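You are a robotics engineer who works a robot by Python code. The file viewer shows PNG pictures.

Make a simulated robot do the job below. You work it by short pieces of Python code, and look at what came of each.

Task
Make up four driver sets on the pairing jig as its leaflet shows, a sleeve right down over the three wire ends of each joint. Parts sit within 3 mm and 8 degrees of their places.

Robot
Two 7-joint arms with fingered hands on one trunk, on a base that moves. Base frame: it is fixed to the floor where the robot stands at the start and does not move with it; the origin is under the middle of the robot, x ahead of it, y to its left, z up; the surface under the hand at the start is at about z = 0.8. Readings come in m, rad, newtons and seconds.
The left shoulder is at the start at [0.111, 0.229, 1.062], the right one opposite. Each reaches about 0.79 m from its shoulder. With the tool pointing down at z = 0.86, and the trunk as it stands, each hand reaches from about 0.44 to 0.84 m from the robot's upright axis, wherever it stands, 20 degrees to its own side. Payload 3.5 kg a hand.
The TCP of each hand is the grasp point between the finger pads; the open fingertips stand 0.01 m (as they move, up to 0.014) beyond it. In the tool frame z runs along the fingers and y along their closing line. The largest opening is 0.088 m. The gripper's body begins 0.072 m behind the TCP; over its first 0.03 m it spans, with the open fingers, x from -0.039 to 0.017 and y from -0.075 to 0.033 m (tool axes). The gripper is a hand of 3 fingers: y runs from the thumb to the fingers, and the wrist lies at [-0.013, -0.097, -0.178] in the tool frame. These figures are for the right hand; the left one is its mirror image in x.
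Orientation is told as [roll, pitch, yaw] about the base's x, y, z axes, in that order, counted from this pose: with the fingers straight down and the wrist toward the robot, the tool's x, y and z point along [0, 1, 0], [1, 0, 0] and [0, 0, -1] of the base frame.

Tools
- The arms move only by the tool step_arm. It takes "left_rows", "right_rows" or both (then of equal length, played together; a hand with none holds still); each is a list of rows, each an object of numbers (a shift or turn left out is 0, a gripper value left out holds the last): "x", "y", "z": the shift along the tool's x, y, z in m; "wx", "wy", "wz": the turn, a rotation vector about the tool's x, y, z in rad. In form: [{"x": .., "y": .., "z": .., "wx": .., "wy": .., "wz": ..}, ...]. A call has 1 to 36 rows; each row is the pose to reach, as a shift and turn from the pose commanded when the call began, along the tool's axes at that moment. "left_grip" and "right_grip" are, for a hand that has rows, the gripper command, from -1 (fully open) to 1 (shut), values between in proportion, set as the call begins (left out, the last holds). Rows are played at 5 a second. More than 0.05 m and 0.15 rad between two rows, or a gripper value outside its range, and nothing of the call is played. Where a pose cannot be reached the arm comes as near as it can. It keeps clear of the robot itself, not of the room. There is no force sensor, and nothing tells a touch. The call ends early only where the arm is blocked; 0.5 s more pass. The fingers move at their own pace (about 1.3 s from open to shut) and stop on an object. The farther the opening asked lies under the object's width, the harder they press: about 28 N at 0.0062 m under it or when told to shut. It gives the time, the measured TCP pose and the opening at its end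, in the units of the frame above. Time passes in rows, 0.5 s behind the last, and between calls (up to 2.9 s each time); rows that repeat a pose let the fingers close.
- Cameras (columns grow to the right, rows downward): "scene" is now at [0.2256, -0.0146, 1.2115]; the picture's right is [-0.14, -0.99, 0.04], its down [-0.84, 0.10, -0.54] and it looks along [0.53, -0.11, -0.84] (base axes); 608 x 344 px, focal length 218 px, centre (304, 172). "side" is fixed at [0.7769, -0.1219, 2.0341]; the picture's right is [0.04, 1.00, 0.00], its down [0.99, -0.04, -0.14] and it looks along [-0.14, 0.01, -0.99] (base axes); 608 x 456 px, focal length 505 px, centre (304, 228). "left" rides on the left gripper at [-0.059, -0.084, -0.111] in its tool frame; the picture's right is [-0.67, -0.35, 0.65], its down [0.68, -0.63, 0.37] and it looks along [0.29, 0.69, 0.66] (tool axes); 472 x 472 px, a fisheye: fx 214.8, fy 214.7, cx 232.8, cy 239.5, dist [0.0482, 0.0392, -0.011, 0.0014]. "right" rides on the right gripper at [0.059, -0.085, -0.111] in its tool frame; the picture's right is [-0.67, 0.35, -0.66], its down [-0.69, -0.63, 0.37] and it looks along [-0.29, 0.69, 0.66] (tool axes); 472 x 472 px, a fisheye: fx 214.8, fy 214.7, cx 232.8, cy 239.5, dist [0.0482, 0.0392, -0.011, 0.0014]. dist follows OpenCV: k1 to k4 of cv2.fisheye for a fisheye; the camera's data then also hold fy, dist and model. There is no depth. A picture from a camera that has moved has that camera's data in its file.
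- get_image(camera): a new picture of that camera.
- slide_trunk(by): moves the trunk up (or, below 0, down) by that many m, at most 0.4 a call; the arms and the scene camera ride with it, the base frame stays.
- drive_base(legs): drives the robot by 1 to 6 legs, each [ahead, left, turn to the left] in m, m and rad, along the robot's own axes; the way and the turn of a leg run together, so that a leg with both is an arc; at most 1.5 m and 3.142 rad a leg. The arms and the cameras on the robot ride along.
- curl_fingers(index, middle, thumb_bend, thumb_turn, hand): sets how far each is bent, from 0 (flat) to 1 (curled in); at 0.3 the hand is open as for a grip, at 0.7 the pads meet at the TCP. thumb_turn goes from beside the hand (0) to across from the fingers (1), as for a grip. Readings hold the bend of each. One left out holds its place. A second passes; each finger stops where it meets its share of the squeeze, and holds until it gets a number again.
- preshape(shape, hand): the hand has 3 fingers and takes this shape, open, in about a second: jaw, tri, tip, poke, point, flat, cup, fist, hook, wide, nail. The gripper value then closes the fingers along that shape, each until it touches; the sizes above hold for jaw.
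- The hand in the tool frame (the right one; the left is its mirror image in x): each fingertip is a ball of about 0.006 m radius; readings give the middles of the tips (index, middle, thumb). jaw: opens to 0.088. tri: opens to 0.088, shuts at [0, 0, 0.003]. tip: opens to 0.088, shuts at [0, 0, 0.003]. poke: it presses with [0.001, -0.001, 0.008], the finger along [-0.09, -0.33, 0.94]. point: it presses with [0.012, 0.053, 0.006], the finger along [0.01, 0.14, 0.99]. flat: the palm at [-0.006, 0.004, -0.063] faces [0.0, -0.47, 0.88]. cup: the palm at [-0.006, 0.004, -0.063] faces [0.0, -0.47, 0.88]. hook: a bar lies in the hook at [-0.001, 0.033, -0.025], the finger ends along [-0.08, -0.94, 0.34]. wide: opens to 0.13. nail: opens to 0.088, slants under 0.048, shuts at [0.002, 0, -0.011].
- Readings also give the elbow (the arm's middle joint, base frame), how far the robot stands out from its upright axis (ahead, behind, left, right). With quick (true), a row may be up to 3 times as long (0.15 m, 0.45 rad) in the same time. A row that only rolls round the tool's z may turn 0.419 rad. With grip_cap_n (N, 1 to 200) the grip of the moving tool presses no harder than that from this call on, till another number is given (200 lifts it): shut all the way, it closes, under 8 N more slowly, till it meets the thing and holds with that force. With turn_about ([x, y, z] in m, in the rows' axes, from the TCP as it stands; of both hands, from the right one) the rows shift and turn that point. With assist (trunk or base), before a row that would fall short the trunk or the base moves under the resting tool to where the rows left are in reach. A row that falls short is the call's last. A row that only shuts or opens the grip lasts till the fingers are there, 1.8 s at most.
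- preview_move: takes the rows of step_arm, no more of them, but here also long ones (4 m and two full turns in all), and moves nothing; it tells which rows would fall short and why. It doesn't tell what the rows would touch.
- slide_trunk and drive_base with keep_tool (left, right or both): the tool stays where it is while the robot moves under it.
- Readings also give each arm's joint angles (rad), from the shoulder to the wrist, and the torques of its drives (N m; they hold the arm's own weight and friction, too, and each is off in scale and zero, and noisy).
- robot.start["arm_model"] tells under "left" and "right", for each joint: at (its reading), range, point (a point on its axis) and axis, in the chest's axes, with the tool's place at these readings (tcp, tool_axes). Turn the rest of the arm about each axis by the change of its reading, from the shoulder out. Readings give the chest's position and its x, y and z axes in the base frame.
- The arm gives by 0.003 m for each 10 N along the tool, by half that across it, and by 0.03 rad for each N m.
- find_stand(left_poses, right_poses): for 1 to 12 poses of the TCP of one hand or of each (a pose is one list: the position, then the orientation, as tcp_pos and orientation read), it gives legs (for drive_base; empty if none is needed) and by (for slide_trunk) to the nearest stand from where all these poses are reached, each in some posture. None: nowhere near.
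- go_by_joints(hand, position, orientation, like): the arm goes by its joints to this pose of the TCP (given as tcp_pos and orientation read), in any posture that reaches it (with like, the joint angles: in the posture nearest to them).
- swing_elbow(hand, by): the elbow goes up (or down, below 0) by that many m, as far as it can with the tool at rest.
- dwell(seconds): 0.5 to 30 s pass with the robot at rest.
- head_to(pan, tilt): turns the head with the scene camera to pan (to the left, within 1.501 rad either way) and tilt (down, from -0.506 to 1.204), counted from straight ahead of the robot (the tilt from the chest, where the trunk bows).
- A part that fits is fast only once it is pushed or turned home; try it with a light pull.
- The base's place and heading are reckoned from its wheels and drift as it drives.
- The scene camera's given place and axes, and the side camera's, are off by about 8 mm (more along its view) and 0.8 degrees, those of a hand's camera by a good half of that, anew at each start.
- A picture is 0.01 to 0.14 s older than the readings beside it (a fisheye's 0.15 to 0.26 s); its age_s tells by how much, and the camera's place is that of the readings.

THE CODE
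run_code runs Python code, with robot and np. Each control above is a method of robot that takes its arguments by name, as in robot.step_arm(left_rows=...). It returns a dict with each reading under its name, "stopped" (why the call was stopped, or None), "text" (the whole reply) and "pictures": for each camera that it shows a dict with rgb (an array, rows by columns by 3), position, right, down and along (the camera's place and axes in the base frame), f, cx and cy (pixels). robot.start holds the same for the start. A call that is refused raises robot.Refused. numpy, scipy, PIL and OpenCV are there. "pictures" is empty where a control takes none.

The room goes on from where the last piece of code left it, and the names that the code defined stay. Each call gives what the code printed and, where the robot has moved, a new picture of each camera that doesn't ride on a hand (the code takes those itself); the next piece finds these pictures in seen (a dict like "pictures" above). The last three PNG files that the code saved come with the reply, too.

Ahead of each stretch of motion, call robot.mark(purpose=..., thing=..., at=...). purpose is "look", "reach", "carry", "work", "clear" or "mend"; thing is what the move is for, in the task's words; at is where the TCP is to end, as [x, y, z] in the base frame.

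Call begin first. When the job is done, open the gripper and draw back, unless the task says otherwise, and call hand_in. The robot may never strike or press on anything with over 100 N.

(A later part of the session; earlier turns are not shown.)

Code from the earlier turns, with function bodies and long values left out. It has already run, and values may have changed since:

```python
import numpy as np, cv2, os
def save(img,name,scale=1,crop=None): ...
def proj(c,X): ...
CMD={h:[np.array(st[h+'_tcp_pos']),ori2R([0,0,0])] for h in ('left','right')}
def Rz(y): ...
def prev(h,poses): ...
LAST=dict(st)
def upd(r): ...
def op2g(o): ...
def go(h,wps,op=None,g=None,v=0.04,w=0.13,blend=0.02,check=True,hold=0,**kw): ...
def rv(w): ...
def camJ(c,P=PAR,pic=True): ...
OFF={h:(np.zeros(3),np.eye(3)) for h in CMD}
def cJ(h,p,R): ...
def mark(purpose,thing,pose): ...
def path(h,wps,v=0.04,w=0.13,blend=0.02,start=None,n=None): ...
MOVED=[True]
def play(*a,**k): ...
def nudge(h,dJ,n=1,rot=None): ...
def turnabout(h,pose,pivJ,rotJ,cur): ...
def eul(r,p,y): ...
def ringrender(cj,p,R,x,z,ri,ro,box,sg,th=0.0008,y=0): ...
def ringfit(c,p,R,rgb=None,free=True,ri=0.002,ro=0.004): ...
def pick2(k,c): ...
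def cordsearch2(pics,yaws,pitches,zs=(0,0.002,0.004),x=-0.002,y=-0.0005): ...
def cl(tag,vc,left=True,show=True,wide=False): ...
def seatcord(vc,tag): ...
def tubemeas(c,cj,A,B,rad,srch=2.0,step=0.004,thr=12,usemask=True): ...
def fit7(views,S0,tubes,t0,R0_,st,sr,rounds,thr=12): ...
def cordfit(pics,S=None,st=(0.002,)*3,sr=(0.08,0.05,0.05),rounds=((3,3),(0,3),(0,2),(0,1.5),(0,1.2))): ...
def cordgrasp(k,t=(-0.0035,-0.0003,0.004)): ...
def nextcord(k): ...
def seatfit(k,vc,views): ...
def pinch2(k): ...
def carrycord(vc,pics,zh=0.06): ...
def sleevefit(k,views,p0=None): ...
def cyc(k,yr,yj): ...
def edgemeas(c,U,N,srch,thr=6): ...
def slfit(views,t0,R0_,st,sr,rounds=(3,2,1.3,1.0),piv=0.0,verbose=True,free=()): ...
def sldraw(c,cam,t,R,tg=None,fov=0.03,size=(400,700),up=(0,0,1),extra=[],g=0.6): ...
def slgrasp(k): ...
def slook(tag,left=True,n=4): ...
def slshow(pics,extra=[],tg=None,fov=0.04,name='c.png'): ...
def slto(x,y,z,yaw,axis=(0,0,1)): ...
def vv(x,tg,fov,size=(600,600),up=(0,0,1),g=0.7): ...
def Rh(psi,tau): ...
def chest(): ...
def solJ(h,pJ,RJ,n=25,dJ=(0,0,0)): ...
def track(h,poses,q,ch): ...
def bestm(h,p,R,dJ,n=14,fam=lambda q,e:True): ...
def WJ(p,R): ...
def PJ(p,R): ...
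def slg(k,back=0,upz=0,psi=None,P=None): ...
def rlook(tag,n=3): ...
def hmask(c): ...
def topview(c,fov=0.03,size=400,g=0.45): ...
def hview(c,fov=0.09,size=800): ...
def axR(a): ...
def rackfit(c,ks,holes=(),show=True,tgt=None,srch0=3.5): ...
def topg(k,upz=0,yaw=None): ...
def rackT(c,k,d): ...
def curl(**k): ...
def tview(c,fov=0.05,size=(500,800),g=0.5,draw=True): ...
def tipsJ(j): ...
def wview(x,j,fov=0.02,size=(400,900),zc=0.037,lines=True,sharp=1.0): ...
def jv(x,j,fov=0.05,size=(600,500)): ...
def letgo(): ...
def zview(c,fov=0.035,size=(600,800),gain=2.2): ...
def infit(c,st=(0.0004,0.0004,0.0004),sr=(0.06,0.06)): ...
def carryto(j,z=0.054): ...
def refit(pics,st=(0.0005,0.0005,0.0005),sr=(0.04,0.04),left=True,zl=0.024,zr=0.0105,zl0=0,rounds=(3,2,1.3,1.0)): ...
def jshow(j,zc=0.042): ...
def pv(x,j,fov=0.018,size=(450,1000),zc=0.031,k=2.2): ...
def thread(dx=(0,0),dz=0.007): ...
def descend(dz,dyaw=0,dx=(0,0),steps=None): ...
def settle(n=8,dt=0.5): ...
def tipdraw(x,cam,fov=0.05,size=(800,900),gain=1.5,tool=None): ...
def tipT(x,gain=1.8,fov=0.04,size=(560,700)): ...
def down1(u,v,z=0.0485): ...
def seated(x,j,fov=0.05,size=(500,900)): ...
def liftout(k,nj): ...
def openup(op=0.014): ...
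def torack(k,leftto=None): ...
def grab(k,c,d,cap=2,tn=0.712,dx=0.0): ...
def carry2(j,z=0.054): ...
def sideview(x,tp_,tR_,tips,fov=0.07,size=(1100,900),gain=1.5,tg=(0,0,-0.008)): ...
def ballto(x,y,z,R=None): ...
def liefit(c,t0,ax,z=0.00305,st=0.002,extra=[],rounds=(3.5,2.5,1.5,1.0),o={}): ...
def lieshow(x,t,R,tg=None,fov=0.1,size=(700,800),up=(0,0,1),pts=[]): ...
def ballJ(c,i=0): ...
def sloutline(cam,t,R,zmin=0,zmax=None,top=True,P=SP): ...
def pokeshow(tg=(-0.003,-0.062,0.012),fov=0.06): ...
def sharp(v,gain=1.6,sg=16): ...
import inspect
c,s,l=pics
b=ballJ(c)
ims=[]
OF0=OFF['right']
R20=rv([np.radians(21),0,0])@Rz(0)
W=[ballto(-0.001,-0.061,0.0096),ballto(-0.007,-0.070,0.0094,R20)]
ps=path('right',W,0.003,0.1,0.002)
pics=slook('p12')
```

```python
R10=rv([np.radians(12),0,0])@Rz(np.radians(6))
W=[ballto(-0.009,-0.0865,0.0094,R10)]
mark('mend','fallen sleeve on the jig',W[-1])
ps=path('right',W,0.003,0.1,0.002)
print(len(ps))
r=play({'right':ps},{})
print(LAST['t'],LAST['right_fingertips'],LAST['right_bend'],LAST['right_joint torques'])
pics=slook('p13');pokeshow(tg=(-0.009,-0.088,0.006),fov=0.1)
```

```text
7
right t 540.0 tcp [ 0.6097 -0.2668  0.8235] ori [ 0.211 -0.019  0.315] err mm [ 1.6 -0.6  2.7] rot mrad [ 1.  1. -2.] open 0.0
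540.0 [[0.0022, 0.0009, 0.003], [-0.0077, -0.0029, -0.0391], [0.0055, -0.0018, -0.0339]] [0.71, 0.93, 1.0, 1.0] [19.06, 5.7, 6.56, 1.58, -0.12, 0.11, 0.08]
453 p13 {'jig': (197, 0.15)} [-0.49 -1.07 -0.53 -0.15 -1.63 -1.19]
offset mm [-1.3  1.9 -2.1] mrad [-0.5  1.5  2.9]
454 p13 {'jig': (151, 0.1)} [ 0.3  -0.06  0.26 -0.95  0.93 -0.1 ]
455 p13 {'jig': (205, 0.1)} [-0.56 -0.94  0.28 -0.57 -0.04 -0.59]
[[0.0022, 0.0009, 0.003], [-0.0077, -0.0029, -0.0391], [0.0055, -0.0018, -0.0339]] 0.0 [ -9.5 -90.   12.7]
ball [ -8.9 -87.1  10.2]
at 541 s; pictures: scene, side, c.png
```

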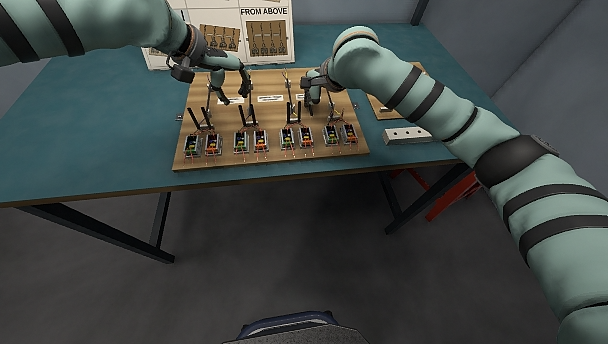

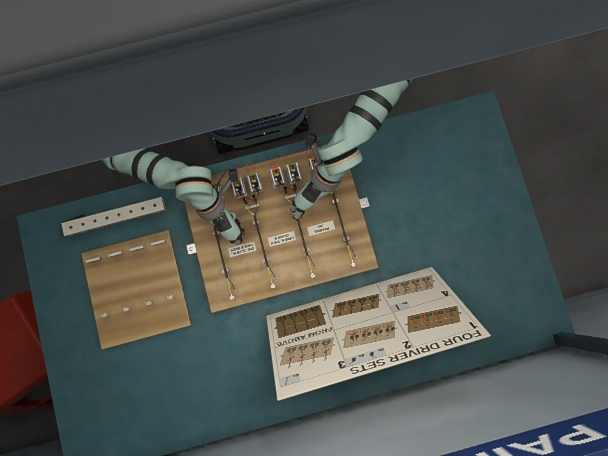

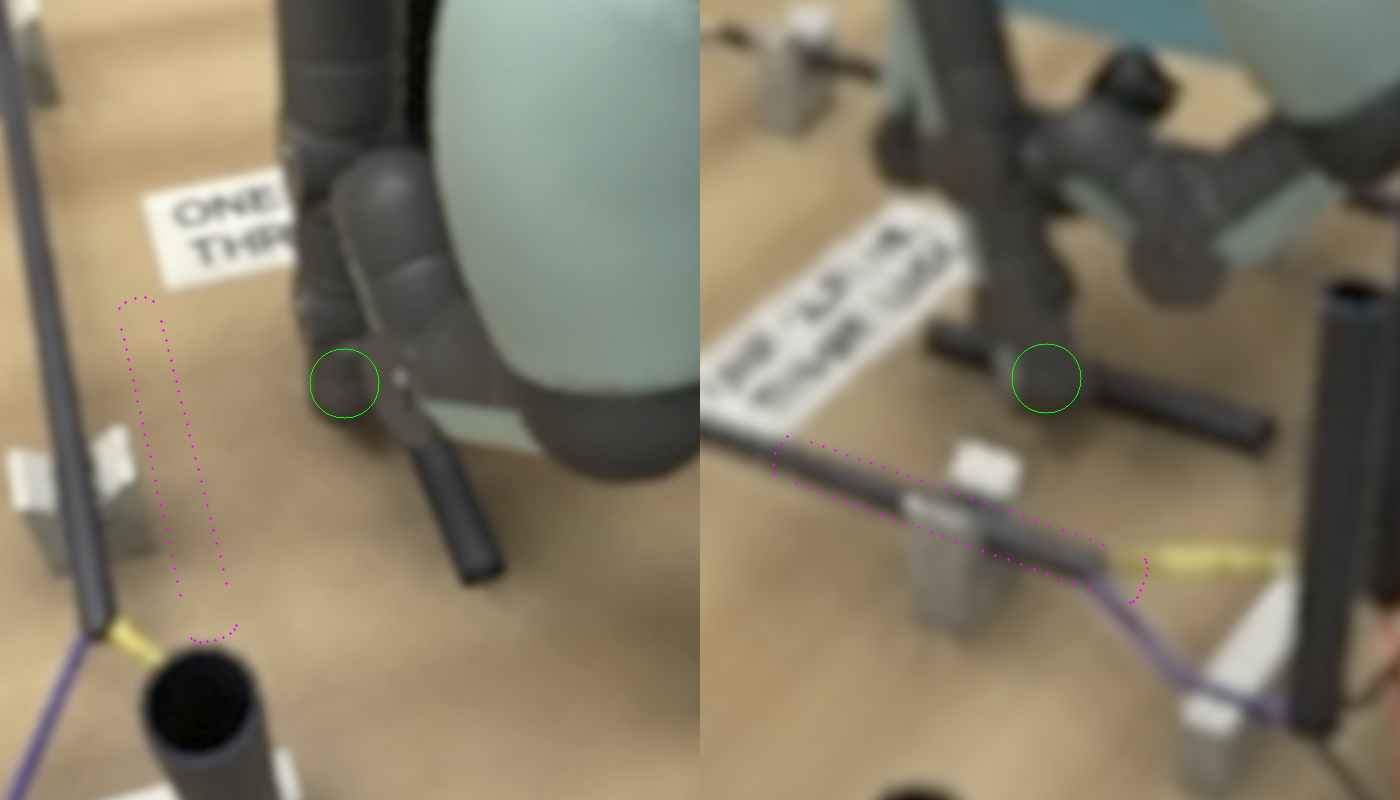

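```python
c,s,l=pics
tA,RA=liefit(l,np.array([-0.036,-0.096,0.003]),np.array([1.,0.02,0]),extra=[(c,camJ(c),{})])
save(np.hstack([lieshow(c,tA,RA),lieshow(l,tA,RA)]),'c.png')
w1=nudge('right',[0,0.002,0.014]);E=cJ('right',[-0.022,-0.096,0.042],Rz(np.radians(90)))
ps=path('right',[w1,E],0.012,0.14,0.006);print(len(ps),prev('right',ps))
print(np.round(LAST['right_joint angles'],2),[np.round(j['range'],2) for j in robot.start['arm_model']['right']['joints']] if 'joints' in robot.start['arm_model']['right'] else robot.start['arm_model']['right'].keys())
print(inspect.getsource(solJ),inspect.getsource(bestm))
```

```text
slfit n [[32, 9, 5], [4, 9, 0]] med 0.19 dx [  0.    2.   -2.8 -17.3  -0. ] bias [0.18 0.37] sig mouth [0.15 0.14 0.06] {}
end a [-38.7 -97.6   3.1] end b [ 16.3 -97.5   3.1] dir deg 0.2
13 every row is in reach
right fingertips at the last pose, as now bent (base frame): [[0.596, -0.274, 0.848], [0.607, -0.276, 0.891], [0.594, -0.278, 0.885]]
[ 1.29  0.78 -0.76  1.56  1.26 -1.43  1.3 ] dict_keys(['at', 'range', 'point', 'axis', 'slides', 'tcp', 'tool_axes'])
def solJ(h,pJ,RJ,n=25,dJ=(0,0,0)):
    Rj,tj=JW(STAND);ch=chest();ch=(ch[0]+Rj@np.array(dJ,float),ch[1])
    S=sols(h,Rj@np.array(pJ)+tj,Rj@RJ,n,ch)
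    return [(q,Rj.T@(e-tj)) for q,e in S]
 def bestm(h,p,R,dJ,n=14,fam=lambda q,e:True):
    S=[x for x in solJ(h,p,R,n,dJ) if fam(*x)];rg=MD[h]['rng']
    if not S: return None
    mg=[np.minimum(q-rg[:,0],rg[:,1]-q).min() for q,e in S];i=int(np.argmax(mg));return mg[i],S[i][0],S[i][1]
at 541 s; pictures: scene, side, c.png
```

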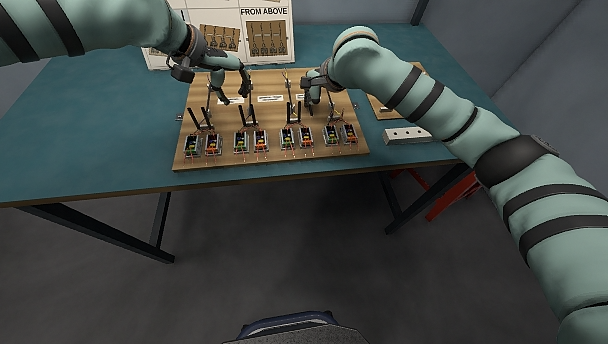

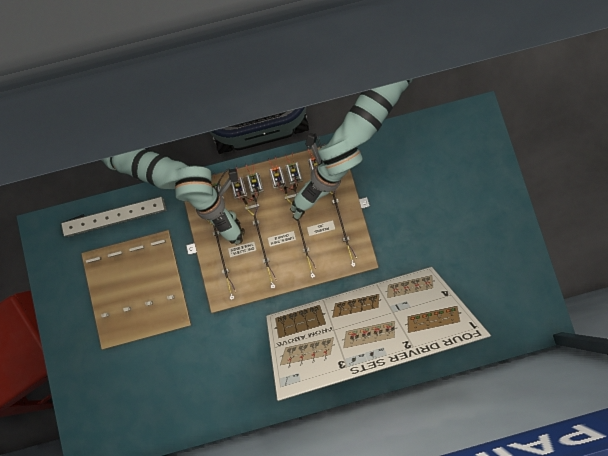

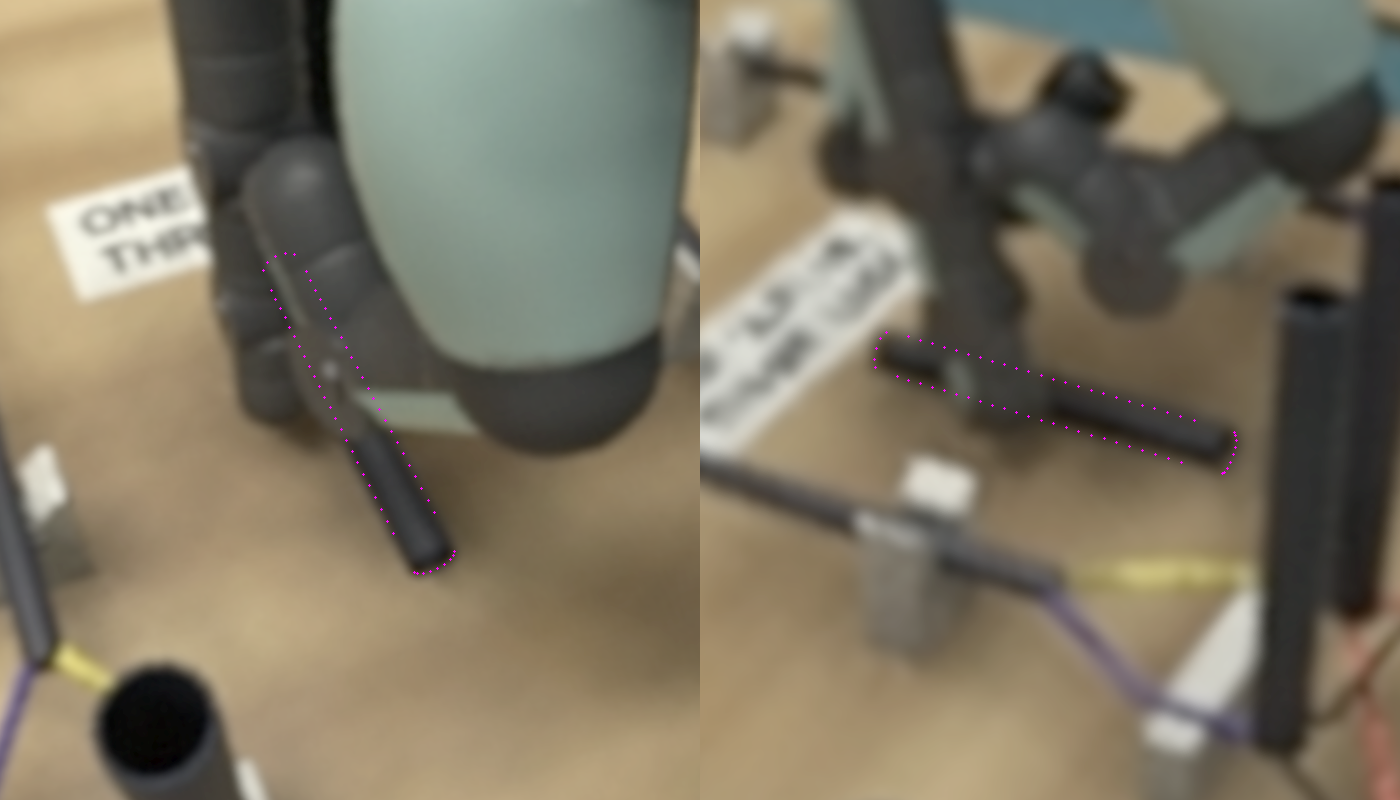

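```python
E=cJ('right',[-0.0265,-0.0975,0.040],Rz(np.radians(90)))
mark('reach','fallen sleeve on the jig',E)
r=go('right',[w1,E],v=0.012,w=0.14,blend=0.006)
r=upd(robot.preshape(shape='nail',hand='right'));MOVED[0]=True
print(r['text'][:1500])
```

```text
right t 543.5 tcp [ 0.5945 -0.2768  0.8495] ori [ 0.    -0.004  1.794] err mm [1.3 0.5 1.4] rot mrad [ 4. -1.  3.] open 0.0
t: 544.4
left_tcp_pos: [0.5586, -0.1075, 0.8701]
left_orientation: [0.001, 0.003, -0.74]
left_opening: 0.0294
left_shape: jaw
left_bend: [0.57, 0.57, 0.56, 1.0]
left_fingertips: [[-0.0051, 0.0215, 0.003], [0.0087, 0.0196, 0.0034], [-0.0004, -0.0212, 0.0021]]
left_joint angles: [1.925, 0.881, -1.583, 1.379, 2.115, -0.871, 0.099]
left_joint torques: [16.13, 4.09, 5.51, -1.35, 0.05, 0.23, -0.02]
left_elbow: [0.2472, 0.1132, 1.0966]
right_tcp_pos: [0.5946, -0.277, 0.8494]
right_orientation: [0.002, -0.004, 1.792]
right_opening: 0.0812
right_shape: nail
right_bend: [0.32, 0.93, 0.33, 0.97]
right_fingertips: [[0.0002, 0.0468, 0.0032], [-0.0077, -0.0029, -0.0391], [-0.0003, -0.0483, 0.0027]]
right_joint angles: [1.454, 0.654, -0.623, 1.025, 2.19, -1.824, -0.449]
right_joint torques: [21.14, 6.87, 5.17, 2.5, 0.29, 0.23, 0.07]
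right_elbow: [0.3955, -0.5341, 0.9695]
trunk travel left (down, up): [-0.123, 0.332]
robot x, y, heading: [-0.0614, -0.3037, 0.217]
stands out: [0.72, 0.258, 0.414, 0.401]
chest position: [-0.0066, -0.2922, 1.0356]
chest axes: [[0.9339, 0.2078, -0.2908], [-0.2171, 0.9761, 0.0001], [0.2839, 0.063, 0.9568]]
head pan, tilt: [-0.147, 0.712]
at 544 s; pictures: scene, side
```

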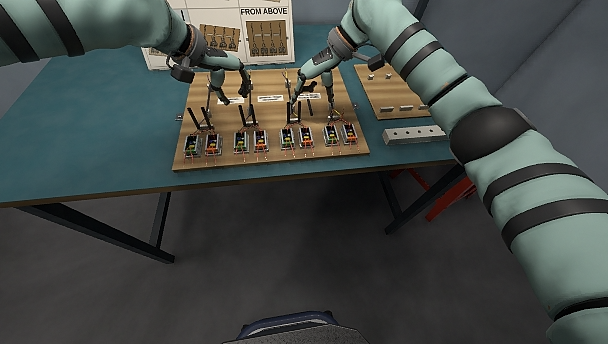

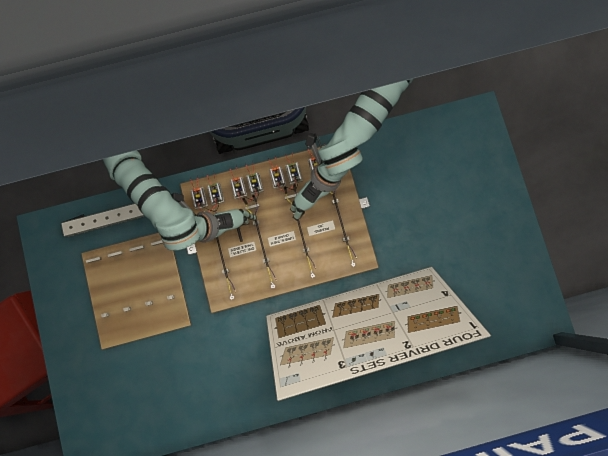

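```python
R90=Rz(np.radians(90))
ps=[cJ('right',[-0.0265,-0.0975,z],R90) for z in (0.039,0.037,0.034,0.029,0.023,0.018,0.016)]
mark('reach','fallen sleeve on the jig',ps[-1])
r=play({'right':ps},{'right':op2g(0.017)})
print(LAST['t'],LAST['right_fingertips'],LAST['right_bend'],LAST['right_opening'])
pics=slook('n1');c,s,l=pics
def nailshow(tg,fov=0.07,t=None,R=None):
    c,s,l=pics;b=ballJ(c,0);th=ballJ(c,2);print('index',np.round(b*1000,1),'thumb',np.round(th*1000,1))
    t=tA if t is None else t;R=RA if R is None else R
    save(np.hstack([lieshow(x,t,R,tg=tg,fov=fov,pts=[(b,0.0055),(th,0.0055)],size=(600,700)) for x in (c,l,s)]),'c.png')
nailshow((-0.027,-0.097,0.018),0.08)
```

```text
right t 546.3 tcp [ 0.5939 -0.2777  0.8253] ori [ 0.002 -0.004  1.792] err mm [ 0.7 -0.4  1.2] rot mrad [4. 1. 1.] open 0.0198
546.3 [[0.0017, 0.0139, -0.0105], [-0.0077, -0.0029, -0.0391], [0.0018, -0.0174, -0.0116]] [0.72, 0.93, 0.5, 1.0] 0.0198
456 n1 {'jig': (141, 0.16)} [-0.97 -0.66 -0.86 -0.47  1.81 -1.98]
offset mm [ 0.4  1.  -0.9] mrad [-5.6 -4.1  0.5]
457 n1 {'jig': (158, 0.11)} [ 0.19 -0.07  0.16 -0.66  0.86 -0.27]
458 n1 {'jig': (206, 0.1)} [-0.6  -0.83  0.23 -0.65 -0.29 -1.03]
[[0.0017, 0.0142, -0.0098], [-0.0081, -0.0033, -0.0393], [0.0022, -0.0156, -0.012]] 0.0168 [-28.  -96.2  14.8]
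index [-29.7 -82.1  24.7] thumb [ -30.1 -111.9   26.7]
at 547 s; pictures: scene, side, c.png
```

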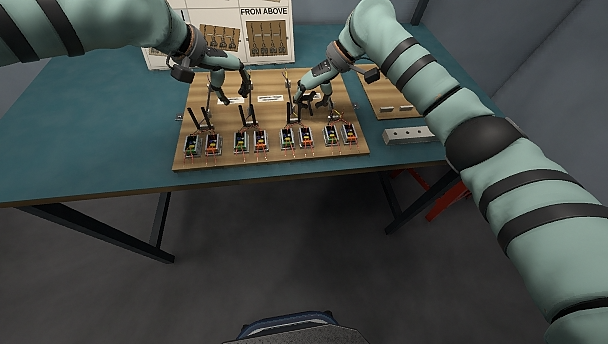

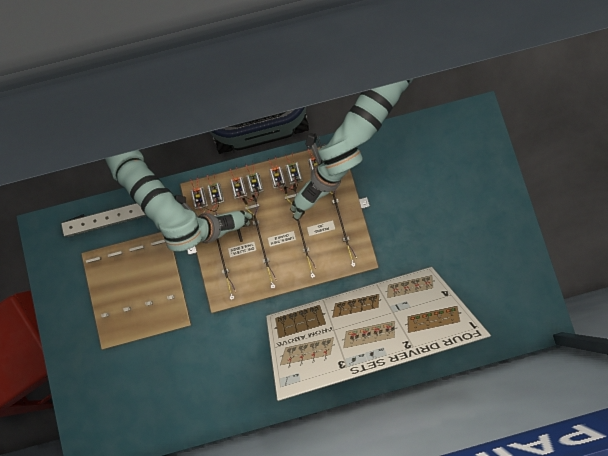

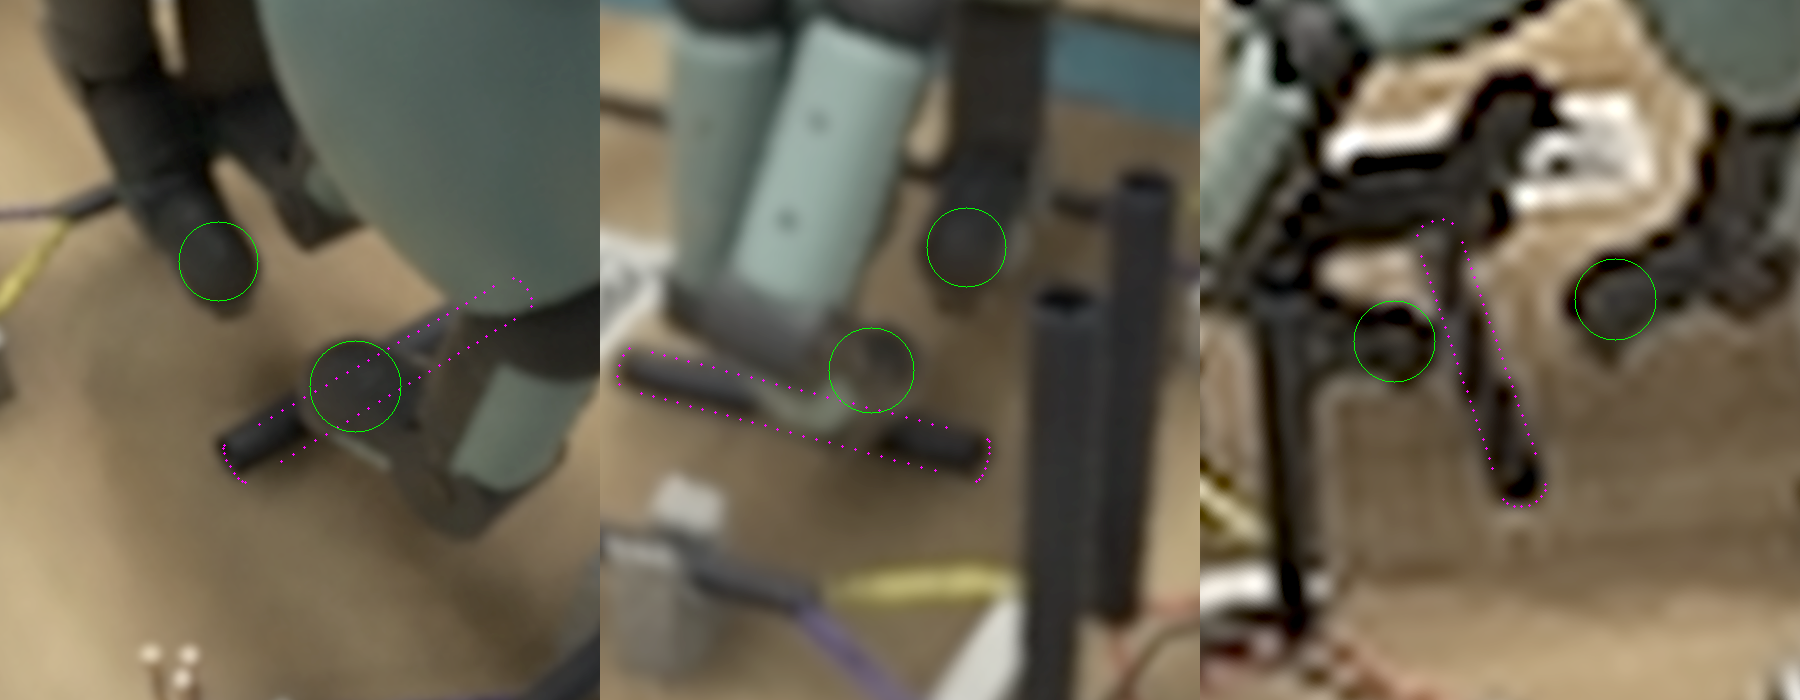

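```python
c,s,l=pics
b=ballJ(c,0);th=ballJ(c,2);m=ballJ(c,1)
ims=[]
for x,P in ((c,b),(c,th),(l,b),(l,th),(s,b),(s,th)):
    v=vv(x,P+np.array([0,0,-0.002]),0.04,(560,560),g=0.5)
    im=np.ascontiguousarray(sharp(v,gain=1.8,sg=14))
    cv2.circle(im,tuple(np.round(proj(v,P)).astype(int)),int(0.006*v['f']/np.linalg.norm(P-v['position'])),(0,255,0),1)
    sg=-1 if P is b else 1
    for dy,col in ((0,(255,0,0)),(0.003,(255,255,0)),(0.006,(0,255,255))):
        a_=proj(v,P+np.array([-0.003,sg*dy,-0.009]));b_=proj(v,P+np.array([0.003,sg*dy,-0.009]))
        cv2.line(im,tuple(np.round(a_).astype(int)),tuple(np.round(b_).astype(int)),col,1)
    ims.append(im)
save(np.vstack([np.hstack(ims[0::2]),np.hstack(ims[1::2])]),'c.png')
```

```text
at 547 s; pictures: c.png
```

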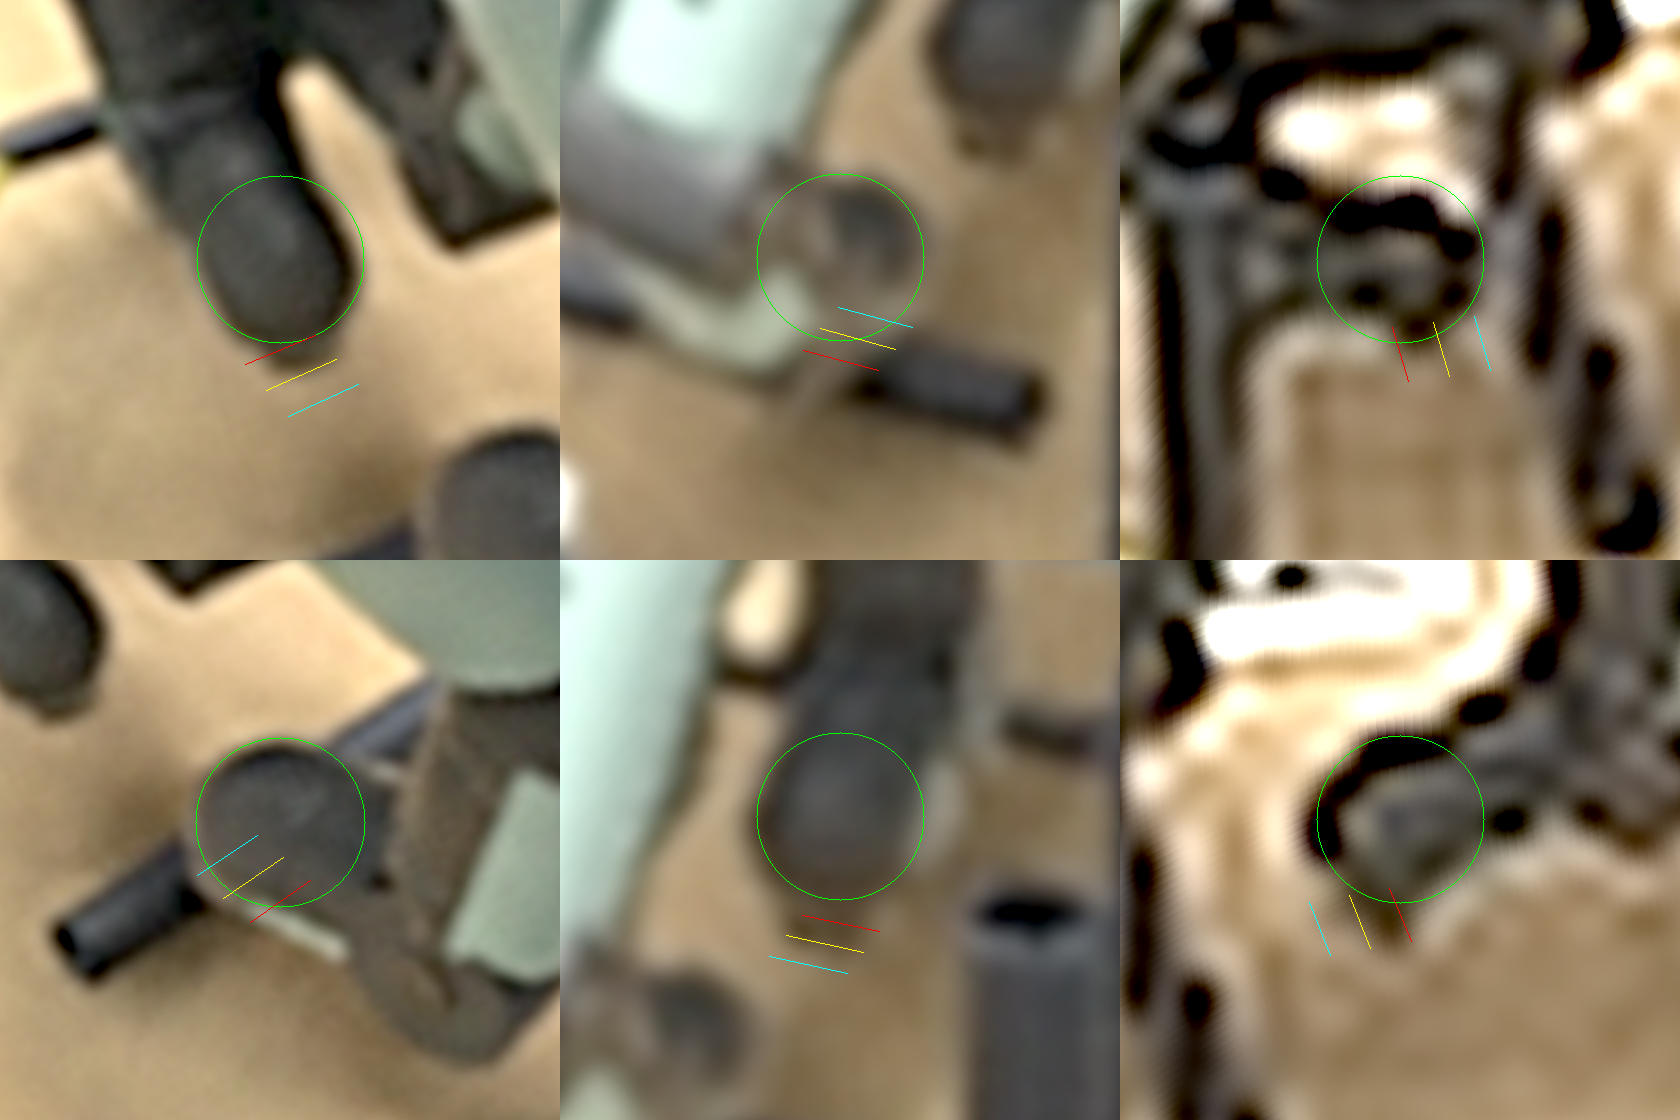

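```python
ps=[cJ('right',[-0.0272,-0.0972,z],R90) for z in (0.010,0.005,0.0015,-0.0005,-0.0015)]
mark('reach','fallen sleeve on the jig',ps[-1])
r=play({'right':ps},{})
print(LAST['t'],LAST['right_fingertips'],LAST['right_bend'],LAST['right_opening'],LAST['right_joint torques'])
OF0=OFF['right']
pics=slook('n2');print(LAST['right_joint torques']);nailshow((-0.029,-0.097,0.008),0.06)
```

```text
right t 548.2 tcp [ 0.5942 -0.2771  0.8095] ori [-0.003  0.005  1.794] err mm [0.1 0.9 1.6] rot mrad [1. 0. 5.] open 0.0169
548.2 [[0.0022, 0.0149, -0.011], [-0.0079, -0.0025, -0.0393], [0.0022, -0.0156, -0.012]] [0.72, 0.93, 0.5, 1.0] 0.0169 [20.49, 6.39, 5.03, 3.18, 0.28, 0.26, 0.06]
459 n2 {'jig': (124, 0.16)} [-0.1  -0.93 -0.37  0.01  0.44 -2.43]
offset mm [ 0.5  0.3 -1.5] mrad [-2.  -1.1 -2.2]
460 n2 {'jig': (155, 0.1)} [ 0.18 -0.07  0.16 -0.72  0.78 -0.21]
461 n2 {'jig': (207, 0.09)} [-0.55 -0.88  0.28  0.04  0.27 -1.08]
[[0.0022, 0.0149, -0.011], [-0.0079, -0.0025, -0.0393], [0.0022, -0.0156, -0.012]] 0.0169 [-27.1 -96.5  -0.8]
[20.83, 6.3, 5.02, 2.75, 0.27, 0.2, 0.02]
index [-29.4 -81.5  10.1] thumb [ -29.3 -112.    11.2]
at 549 s; pictures: scene, side, c.png
```

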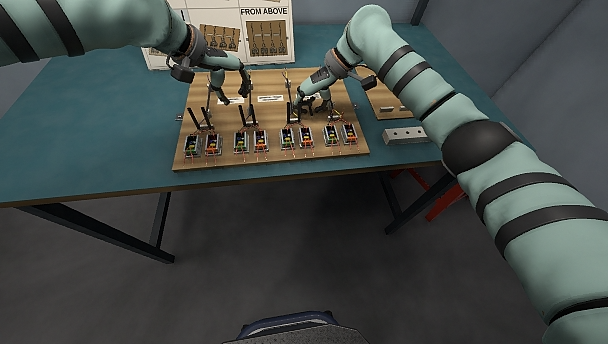

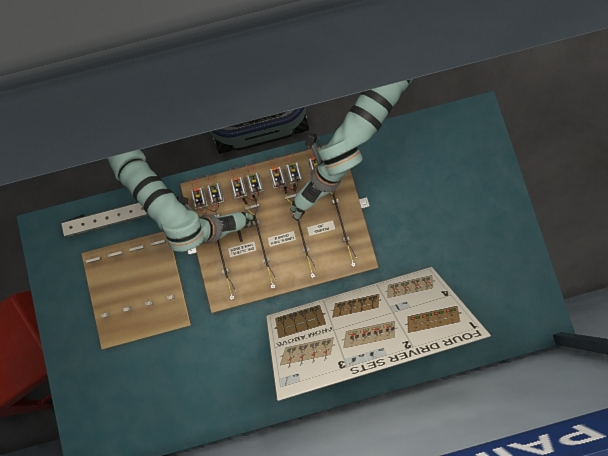

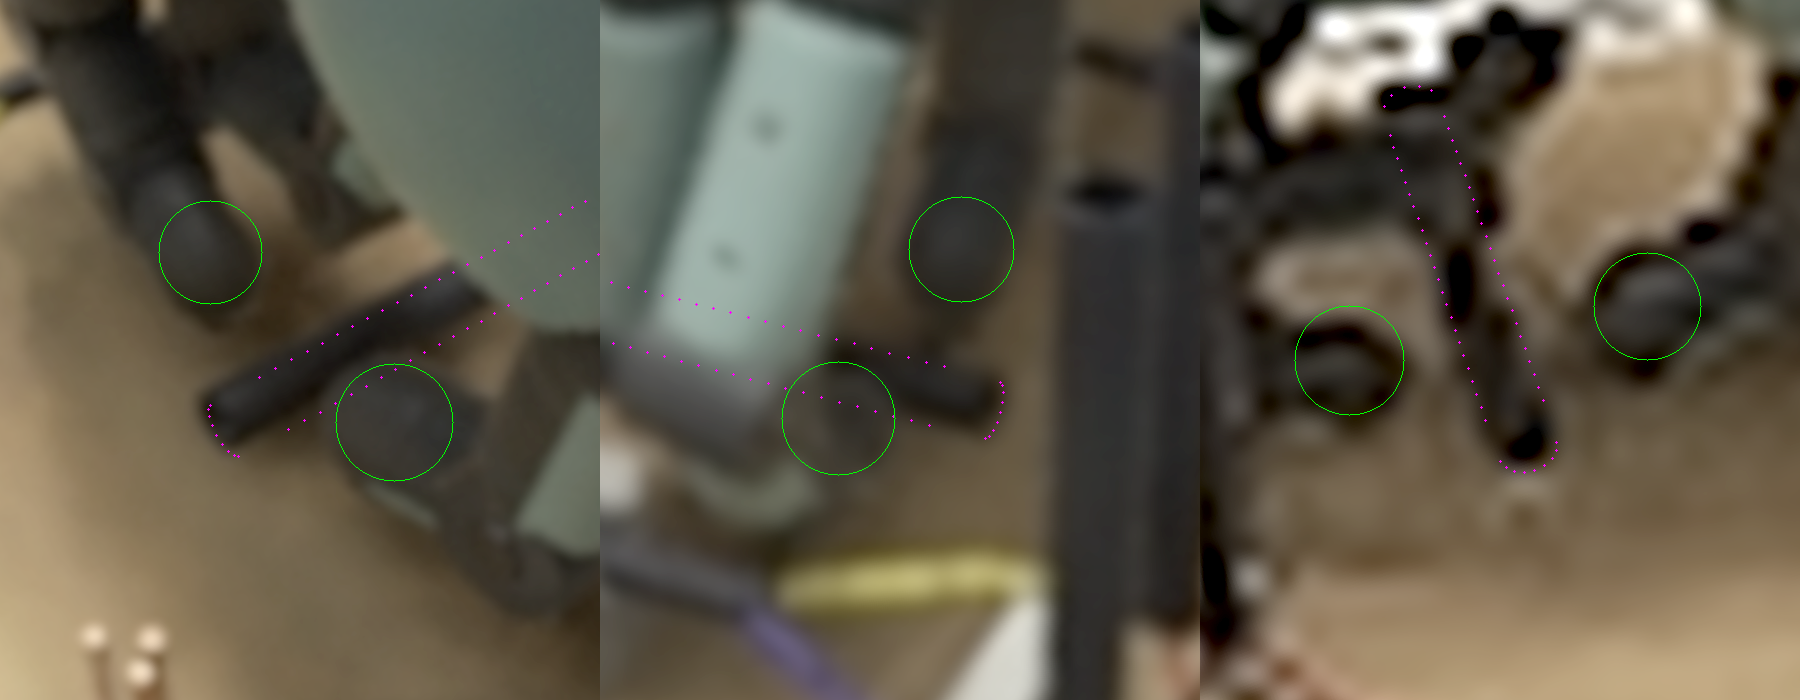

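```python
c,s,l=pics
ims=[]
for x in (c,l):
    v=vv(x,(-0.030,-0.097,0.005),0.05,(800,800),g=0.5)
    im=np.ascontiguousarray(sharp(v,gain=2.4,sg=14))
    for dz,col in ((0,(255,0,255)),(0.0015,(0,255,0))):
        for u in proj(v,sloutline(camJ(x),tA+np.array([0,0,dz]),RA)[0]): cv2.circle(im,tuple(np.round(u).astype(int)),2,col,-1)
    ims.append(im)
save(np.hstack(ims),'c.png')
```

```text
at 549 s; pictures: c.png
```

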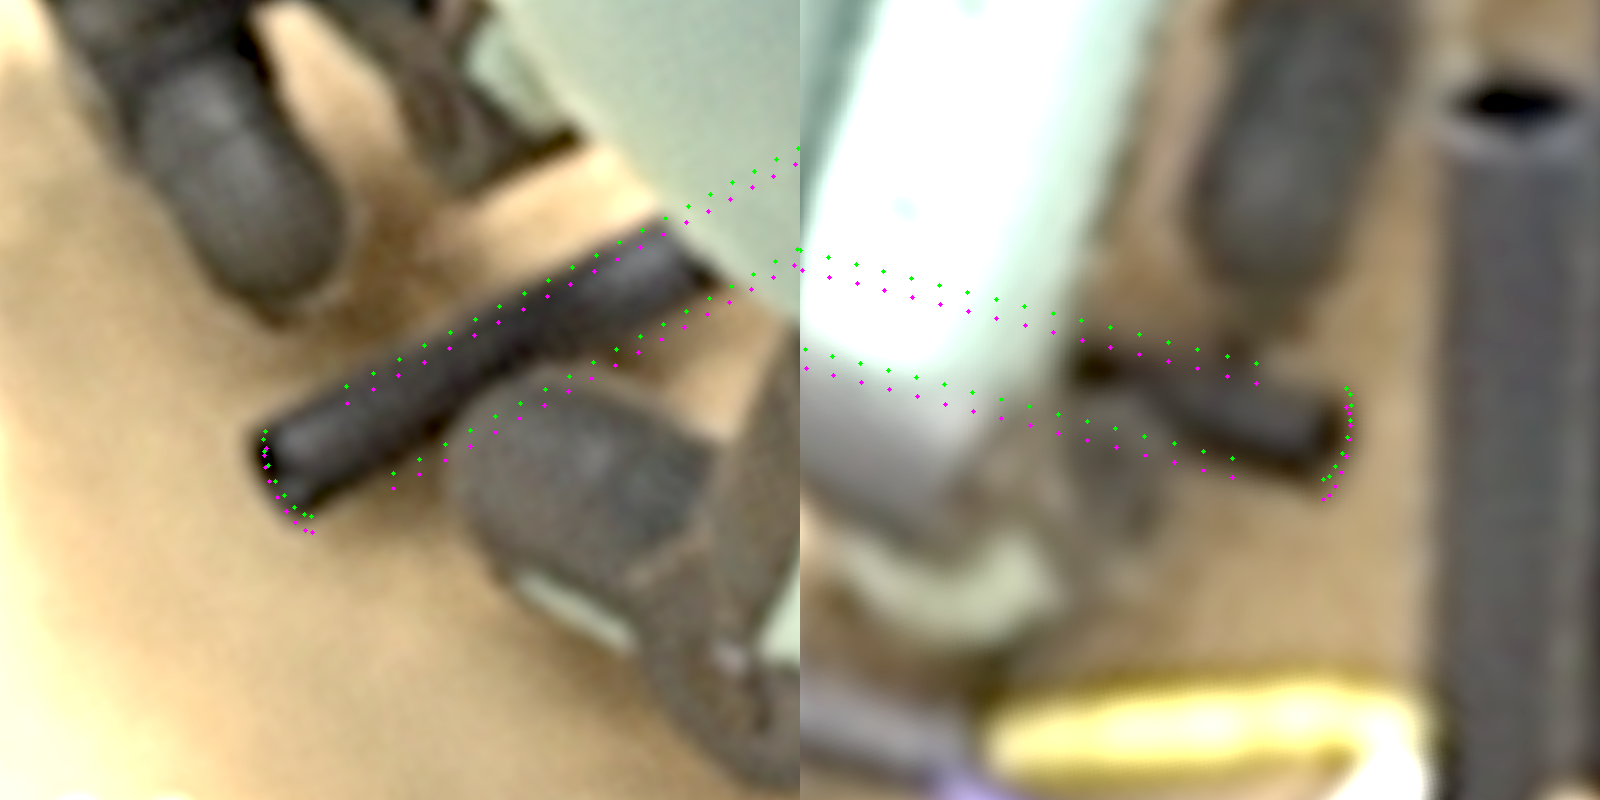

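```python
r=play({'right':[CMD['right']]},{'right':1.0},grip_cap_n=5)
print(LAST['t'],LAST['right_fingertips'],LAST['right_bend'],LAST['right_opening'],LAST['right_joint torques'])
pics=slook('n3');print(LAST['right_joint torques']);tA=tA+np.array([0,0.0006,0.0016]);nailshow((-0.029,-0.097,0.008),0.06)
```

```text
right t 550.2 tcp [ 0.5941 -0.277   0.8096] ori [-0.003  0.005  1.794] err mm [-0.   1.   1.7] rot mrad [1. 0. 5.] open 0.0023
550.2 [[0.0022, 0.0045, -0.0093], [-0.0064, -0.0028, -0.043], [0.002, -0.0093, -0.0116]] [0.75, 0.96, 0.5, 1.0] 0.0023 [20.63, 6.62, 5.08, 2.72, 0.23, 0.14, 0.0]
462 n3 {'jig': (129, 0.19)} [-0.05 -0.99 -0.34 -0.23  0.59 -2.15]
offset mm [ 0.5  0.2 -1.6] mrad [-1.8 -1.3 -2.4]
463 n3 {'jig': (154, 0.1)} [ 0.25 -0.04  0.17 -0.69  0.81 -0.31]
464 n3 {'jig': (207, 0.09)} [-0.51 -0.9   0.28  0.03  0.26 -1.08]
[[0.0022, 0.0045, -0.0093], [-0.0073, -0.0032, -0.0457], [0.002, -0.0093, -0.0116]] 0.0023 [-27.1 -96.4  -0.7]
[20.56, 6.54, 4.93, 2.78, 0.25, 0.18, 0.01]
index [-29.3 -91.9   8.5] thumb [ -29.1 -105.7   10.9]
at 551 s; pictures: scene, side, c.png
```

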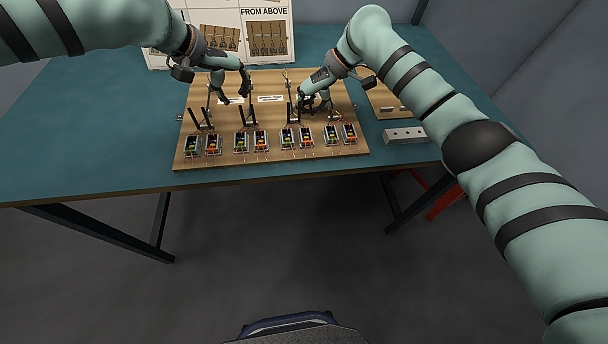

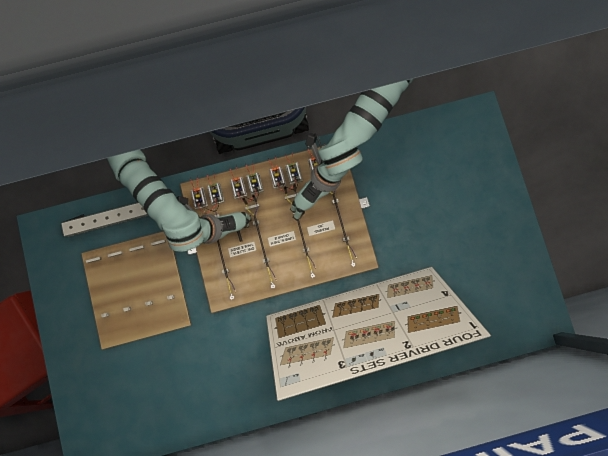

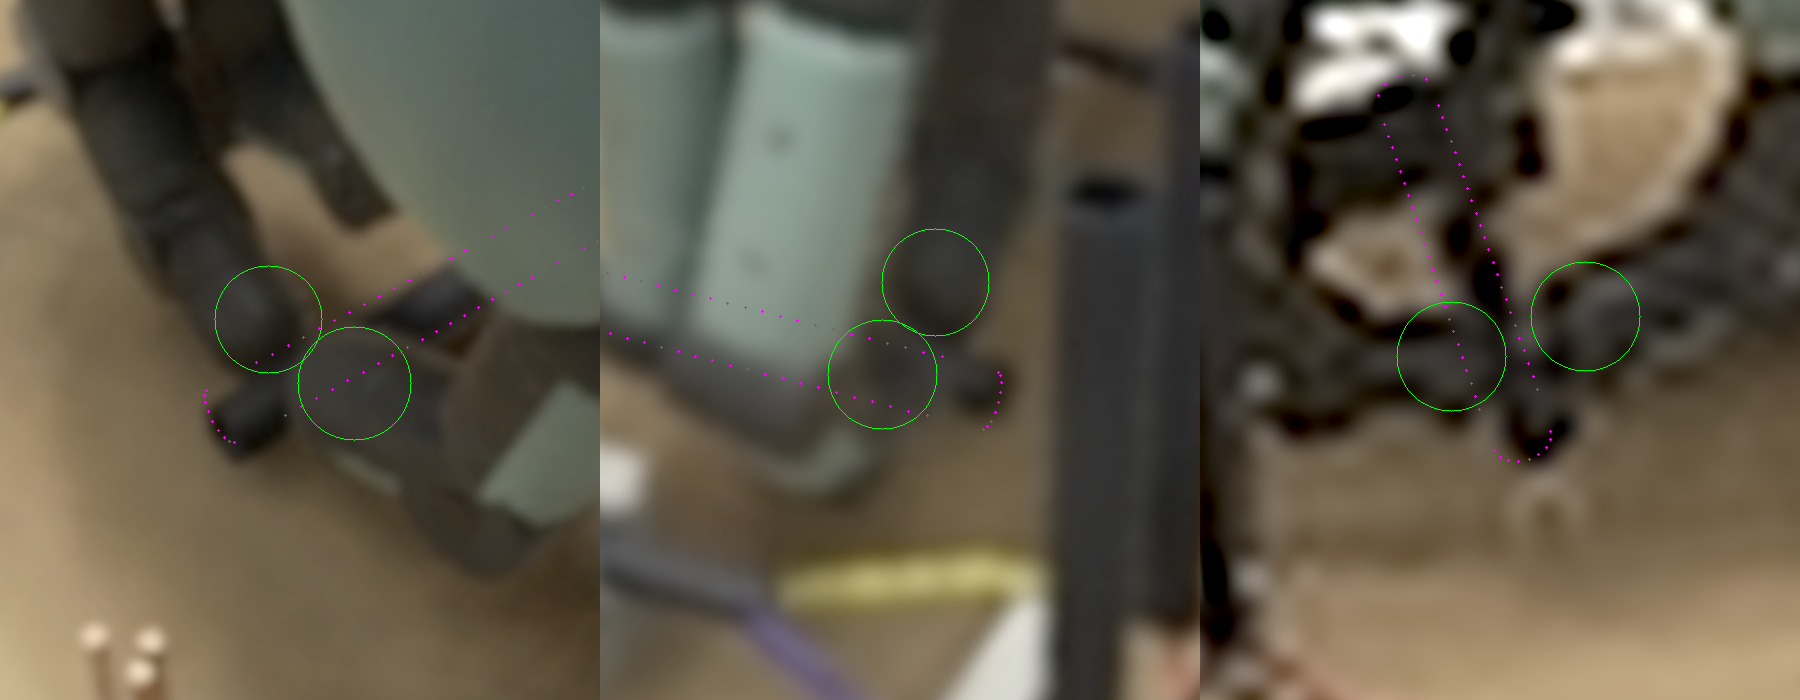

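```python
ps=[nudge('right',[0,0,dz]) for dz in (0.006,0.012)]
mark('carry','fallen sleeve on the jig',ps[-1])
r=play({'right':ps},{})
print(LAST['t'],LAST['right_fingertips'],LAST['right_bend'],LAST['right_opening'],LAST['right_joint torques'])
pics=slook('n4');nailshow((-0.024,-0.098,0.014),0.07,t=tA+np.array([0,-0.0018,0.011]))
```

```text
right t 551.5 tcp [ 0.5946 -0.2777  0.8211] ori [-0.003  0.005  1.791] err mm [0.5 0.3 1.2] rot mrad [1. 0. 2.] open 0.002
551.5 [[0.0022, 0.0045, -0.0093], [-0.0068, -0.0015, -0.0481], [0.002, -0.0093, -0.0116]] [0.75, 0.99, 0.5, 1.0] 0.002 [21.3, 5.93, 5.06, 2.32, 0.29, 0.14, -0.01]
465 n4 {'jig': (142, 0.15)} [-0.94 -1.09 -0.54 -1.18  1.81 -2.11]
offset mm [ 0.7  1.  -1.3] mrad [-1.2 -0.8 -2.2]
466 n4 {'jig': (154, 0.09)} [ 0.24 -0.04  0.22 -0.66  0.91 -0.47]
467 n4 {'jig': (203, 0.09)} [-0.46 -0.88  0.23  0.    0.33 -1.1 ]
[[0.0022, 0.0045, -0.0093], [-0.0068, -0.0015, -0.0481], [0.002, -0.0093, -0.0116]] 0.002 [-27.5 -97.1  10.9]
index [-29.7 -92.6  20.2] thumb [ -29.5 -106.3   22.5]
at 552 s; pictures: scene, side, c.png
```

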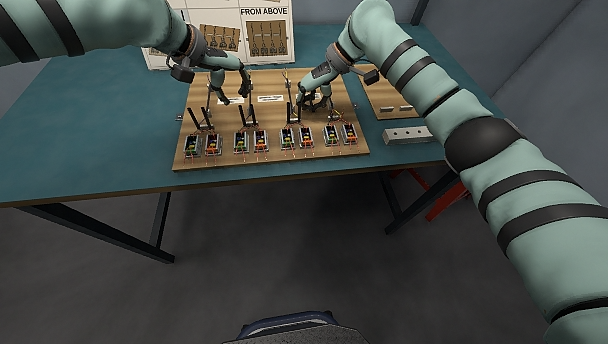

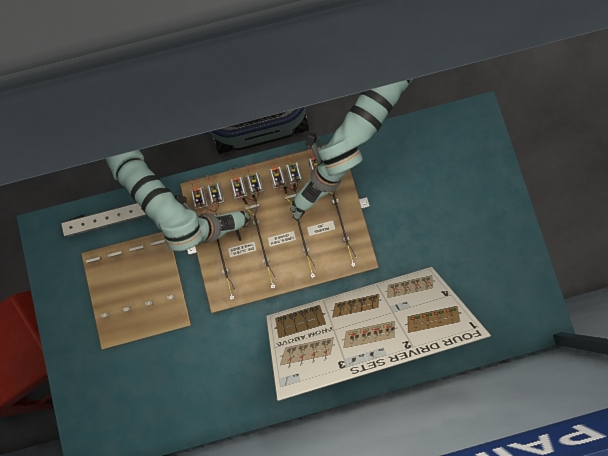

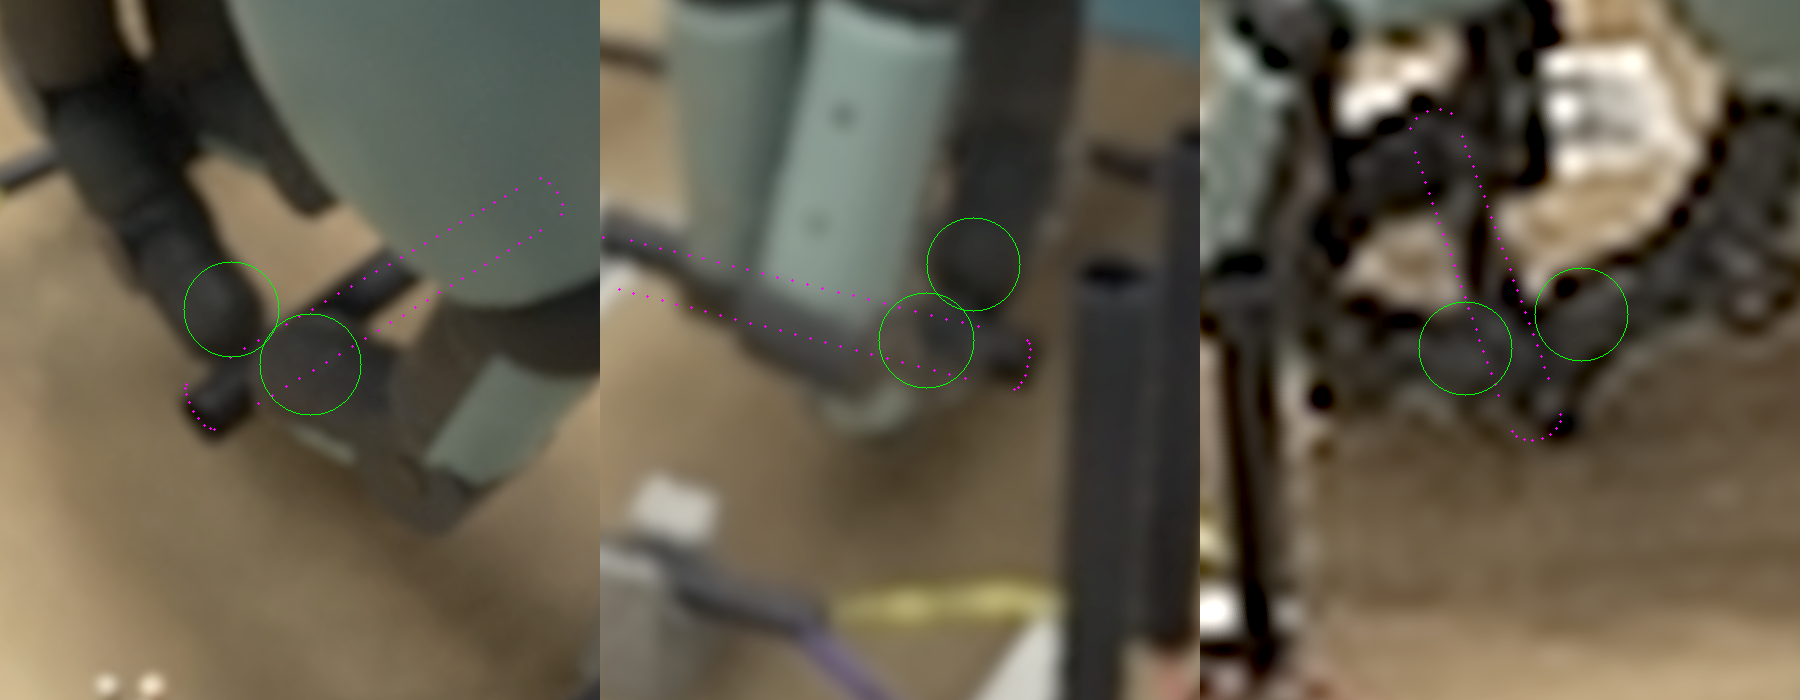

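```python
c,s,l=pics
def tubeview(t,R,fov=0.08,gain=2.0,pp=None,size=(600,700),up=(0,0,1)):
    ims=[]
    for x in (pp or pics):
        v=vv(x,t+R[:,2]*0.0275,fov,size,g=0.5,up=up)
        im=np.ascontiguousarray(sharp(v,gain=gain,sg=12))
        for u in proj(v,sloutline(camJ(x),t,R)[0]): cv2.circle(im,tuple(np.round(u).astype(int)),1,(255,0,255),-1)
        ims.append(im)
    save(np.hstack(ims),'c.png')
t0=np.array([-0.0387,-0.1003,0.0158]);R0=rv([0,0,np.radians(4)])@RA
tubeview(t0,R0,up=(1,0,0))
```

```text
at 552 s; pictures: c.png
```

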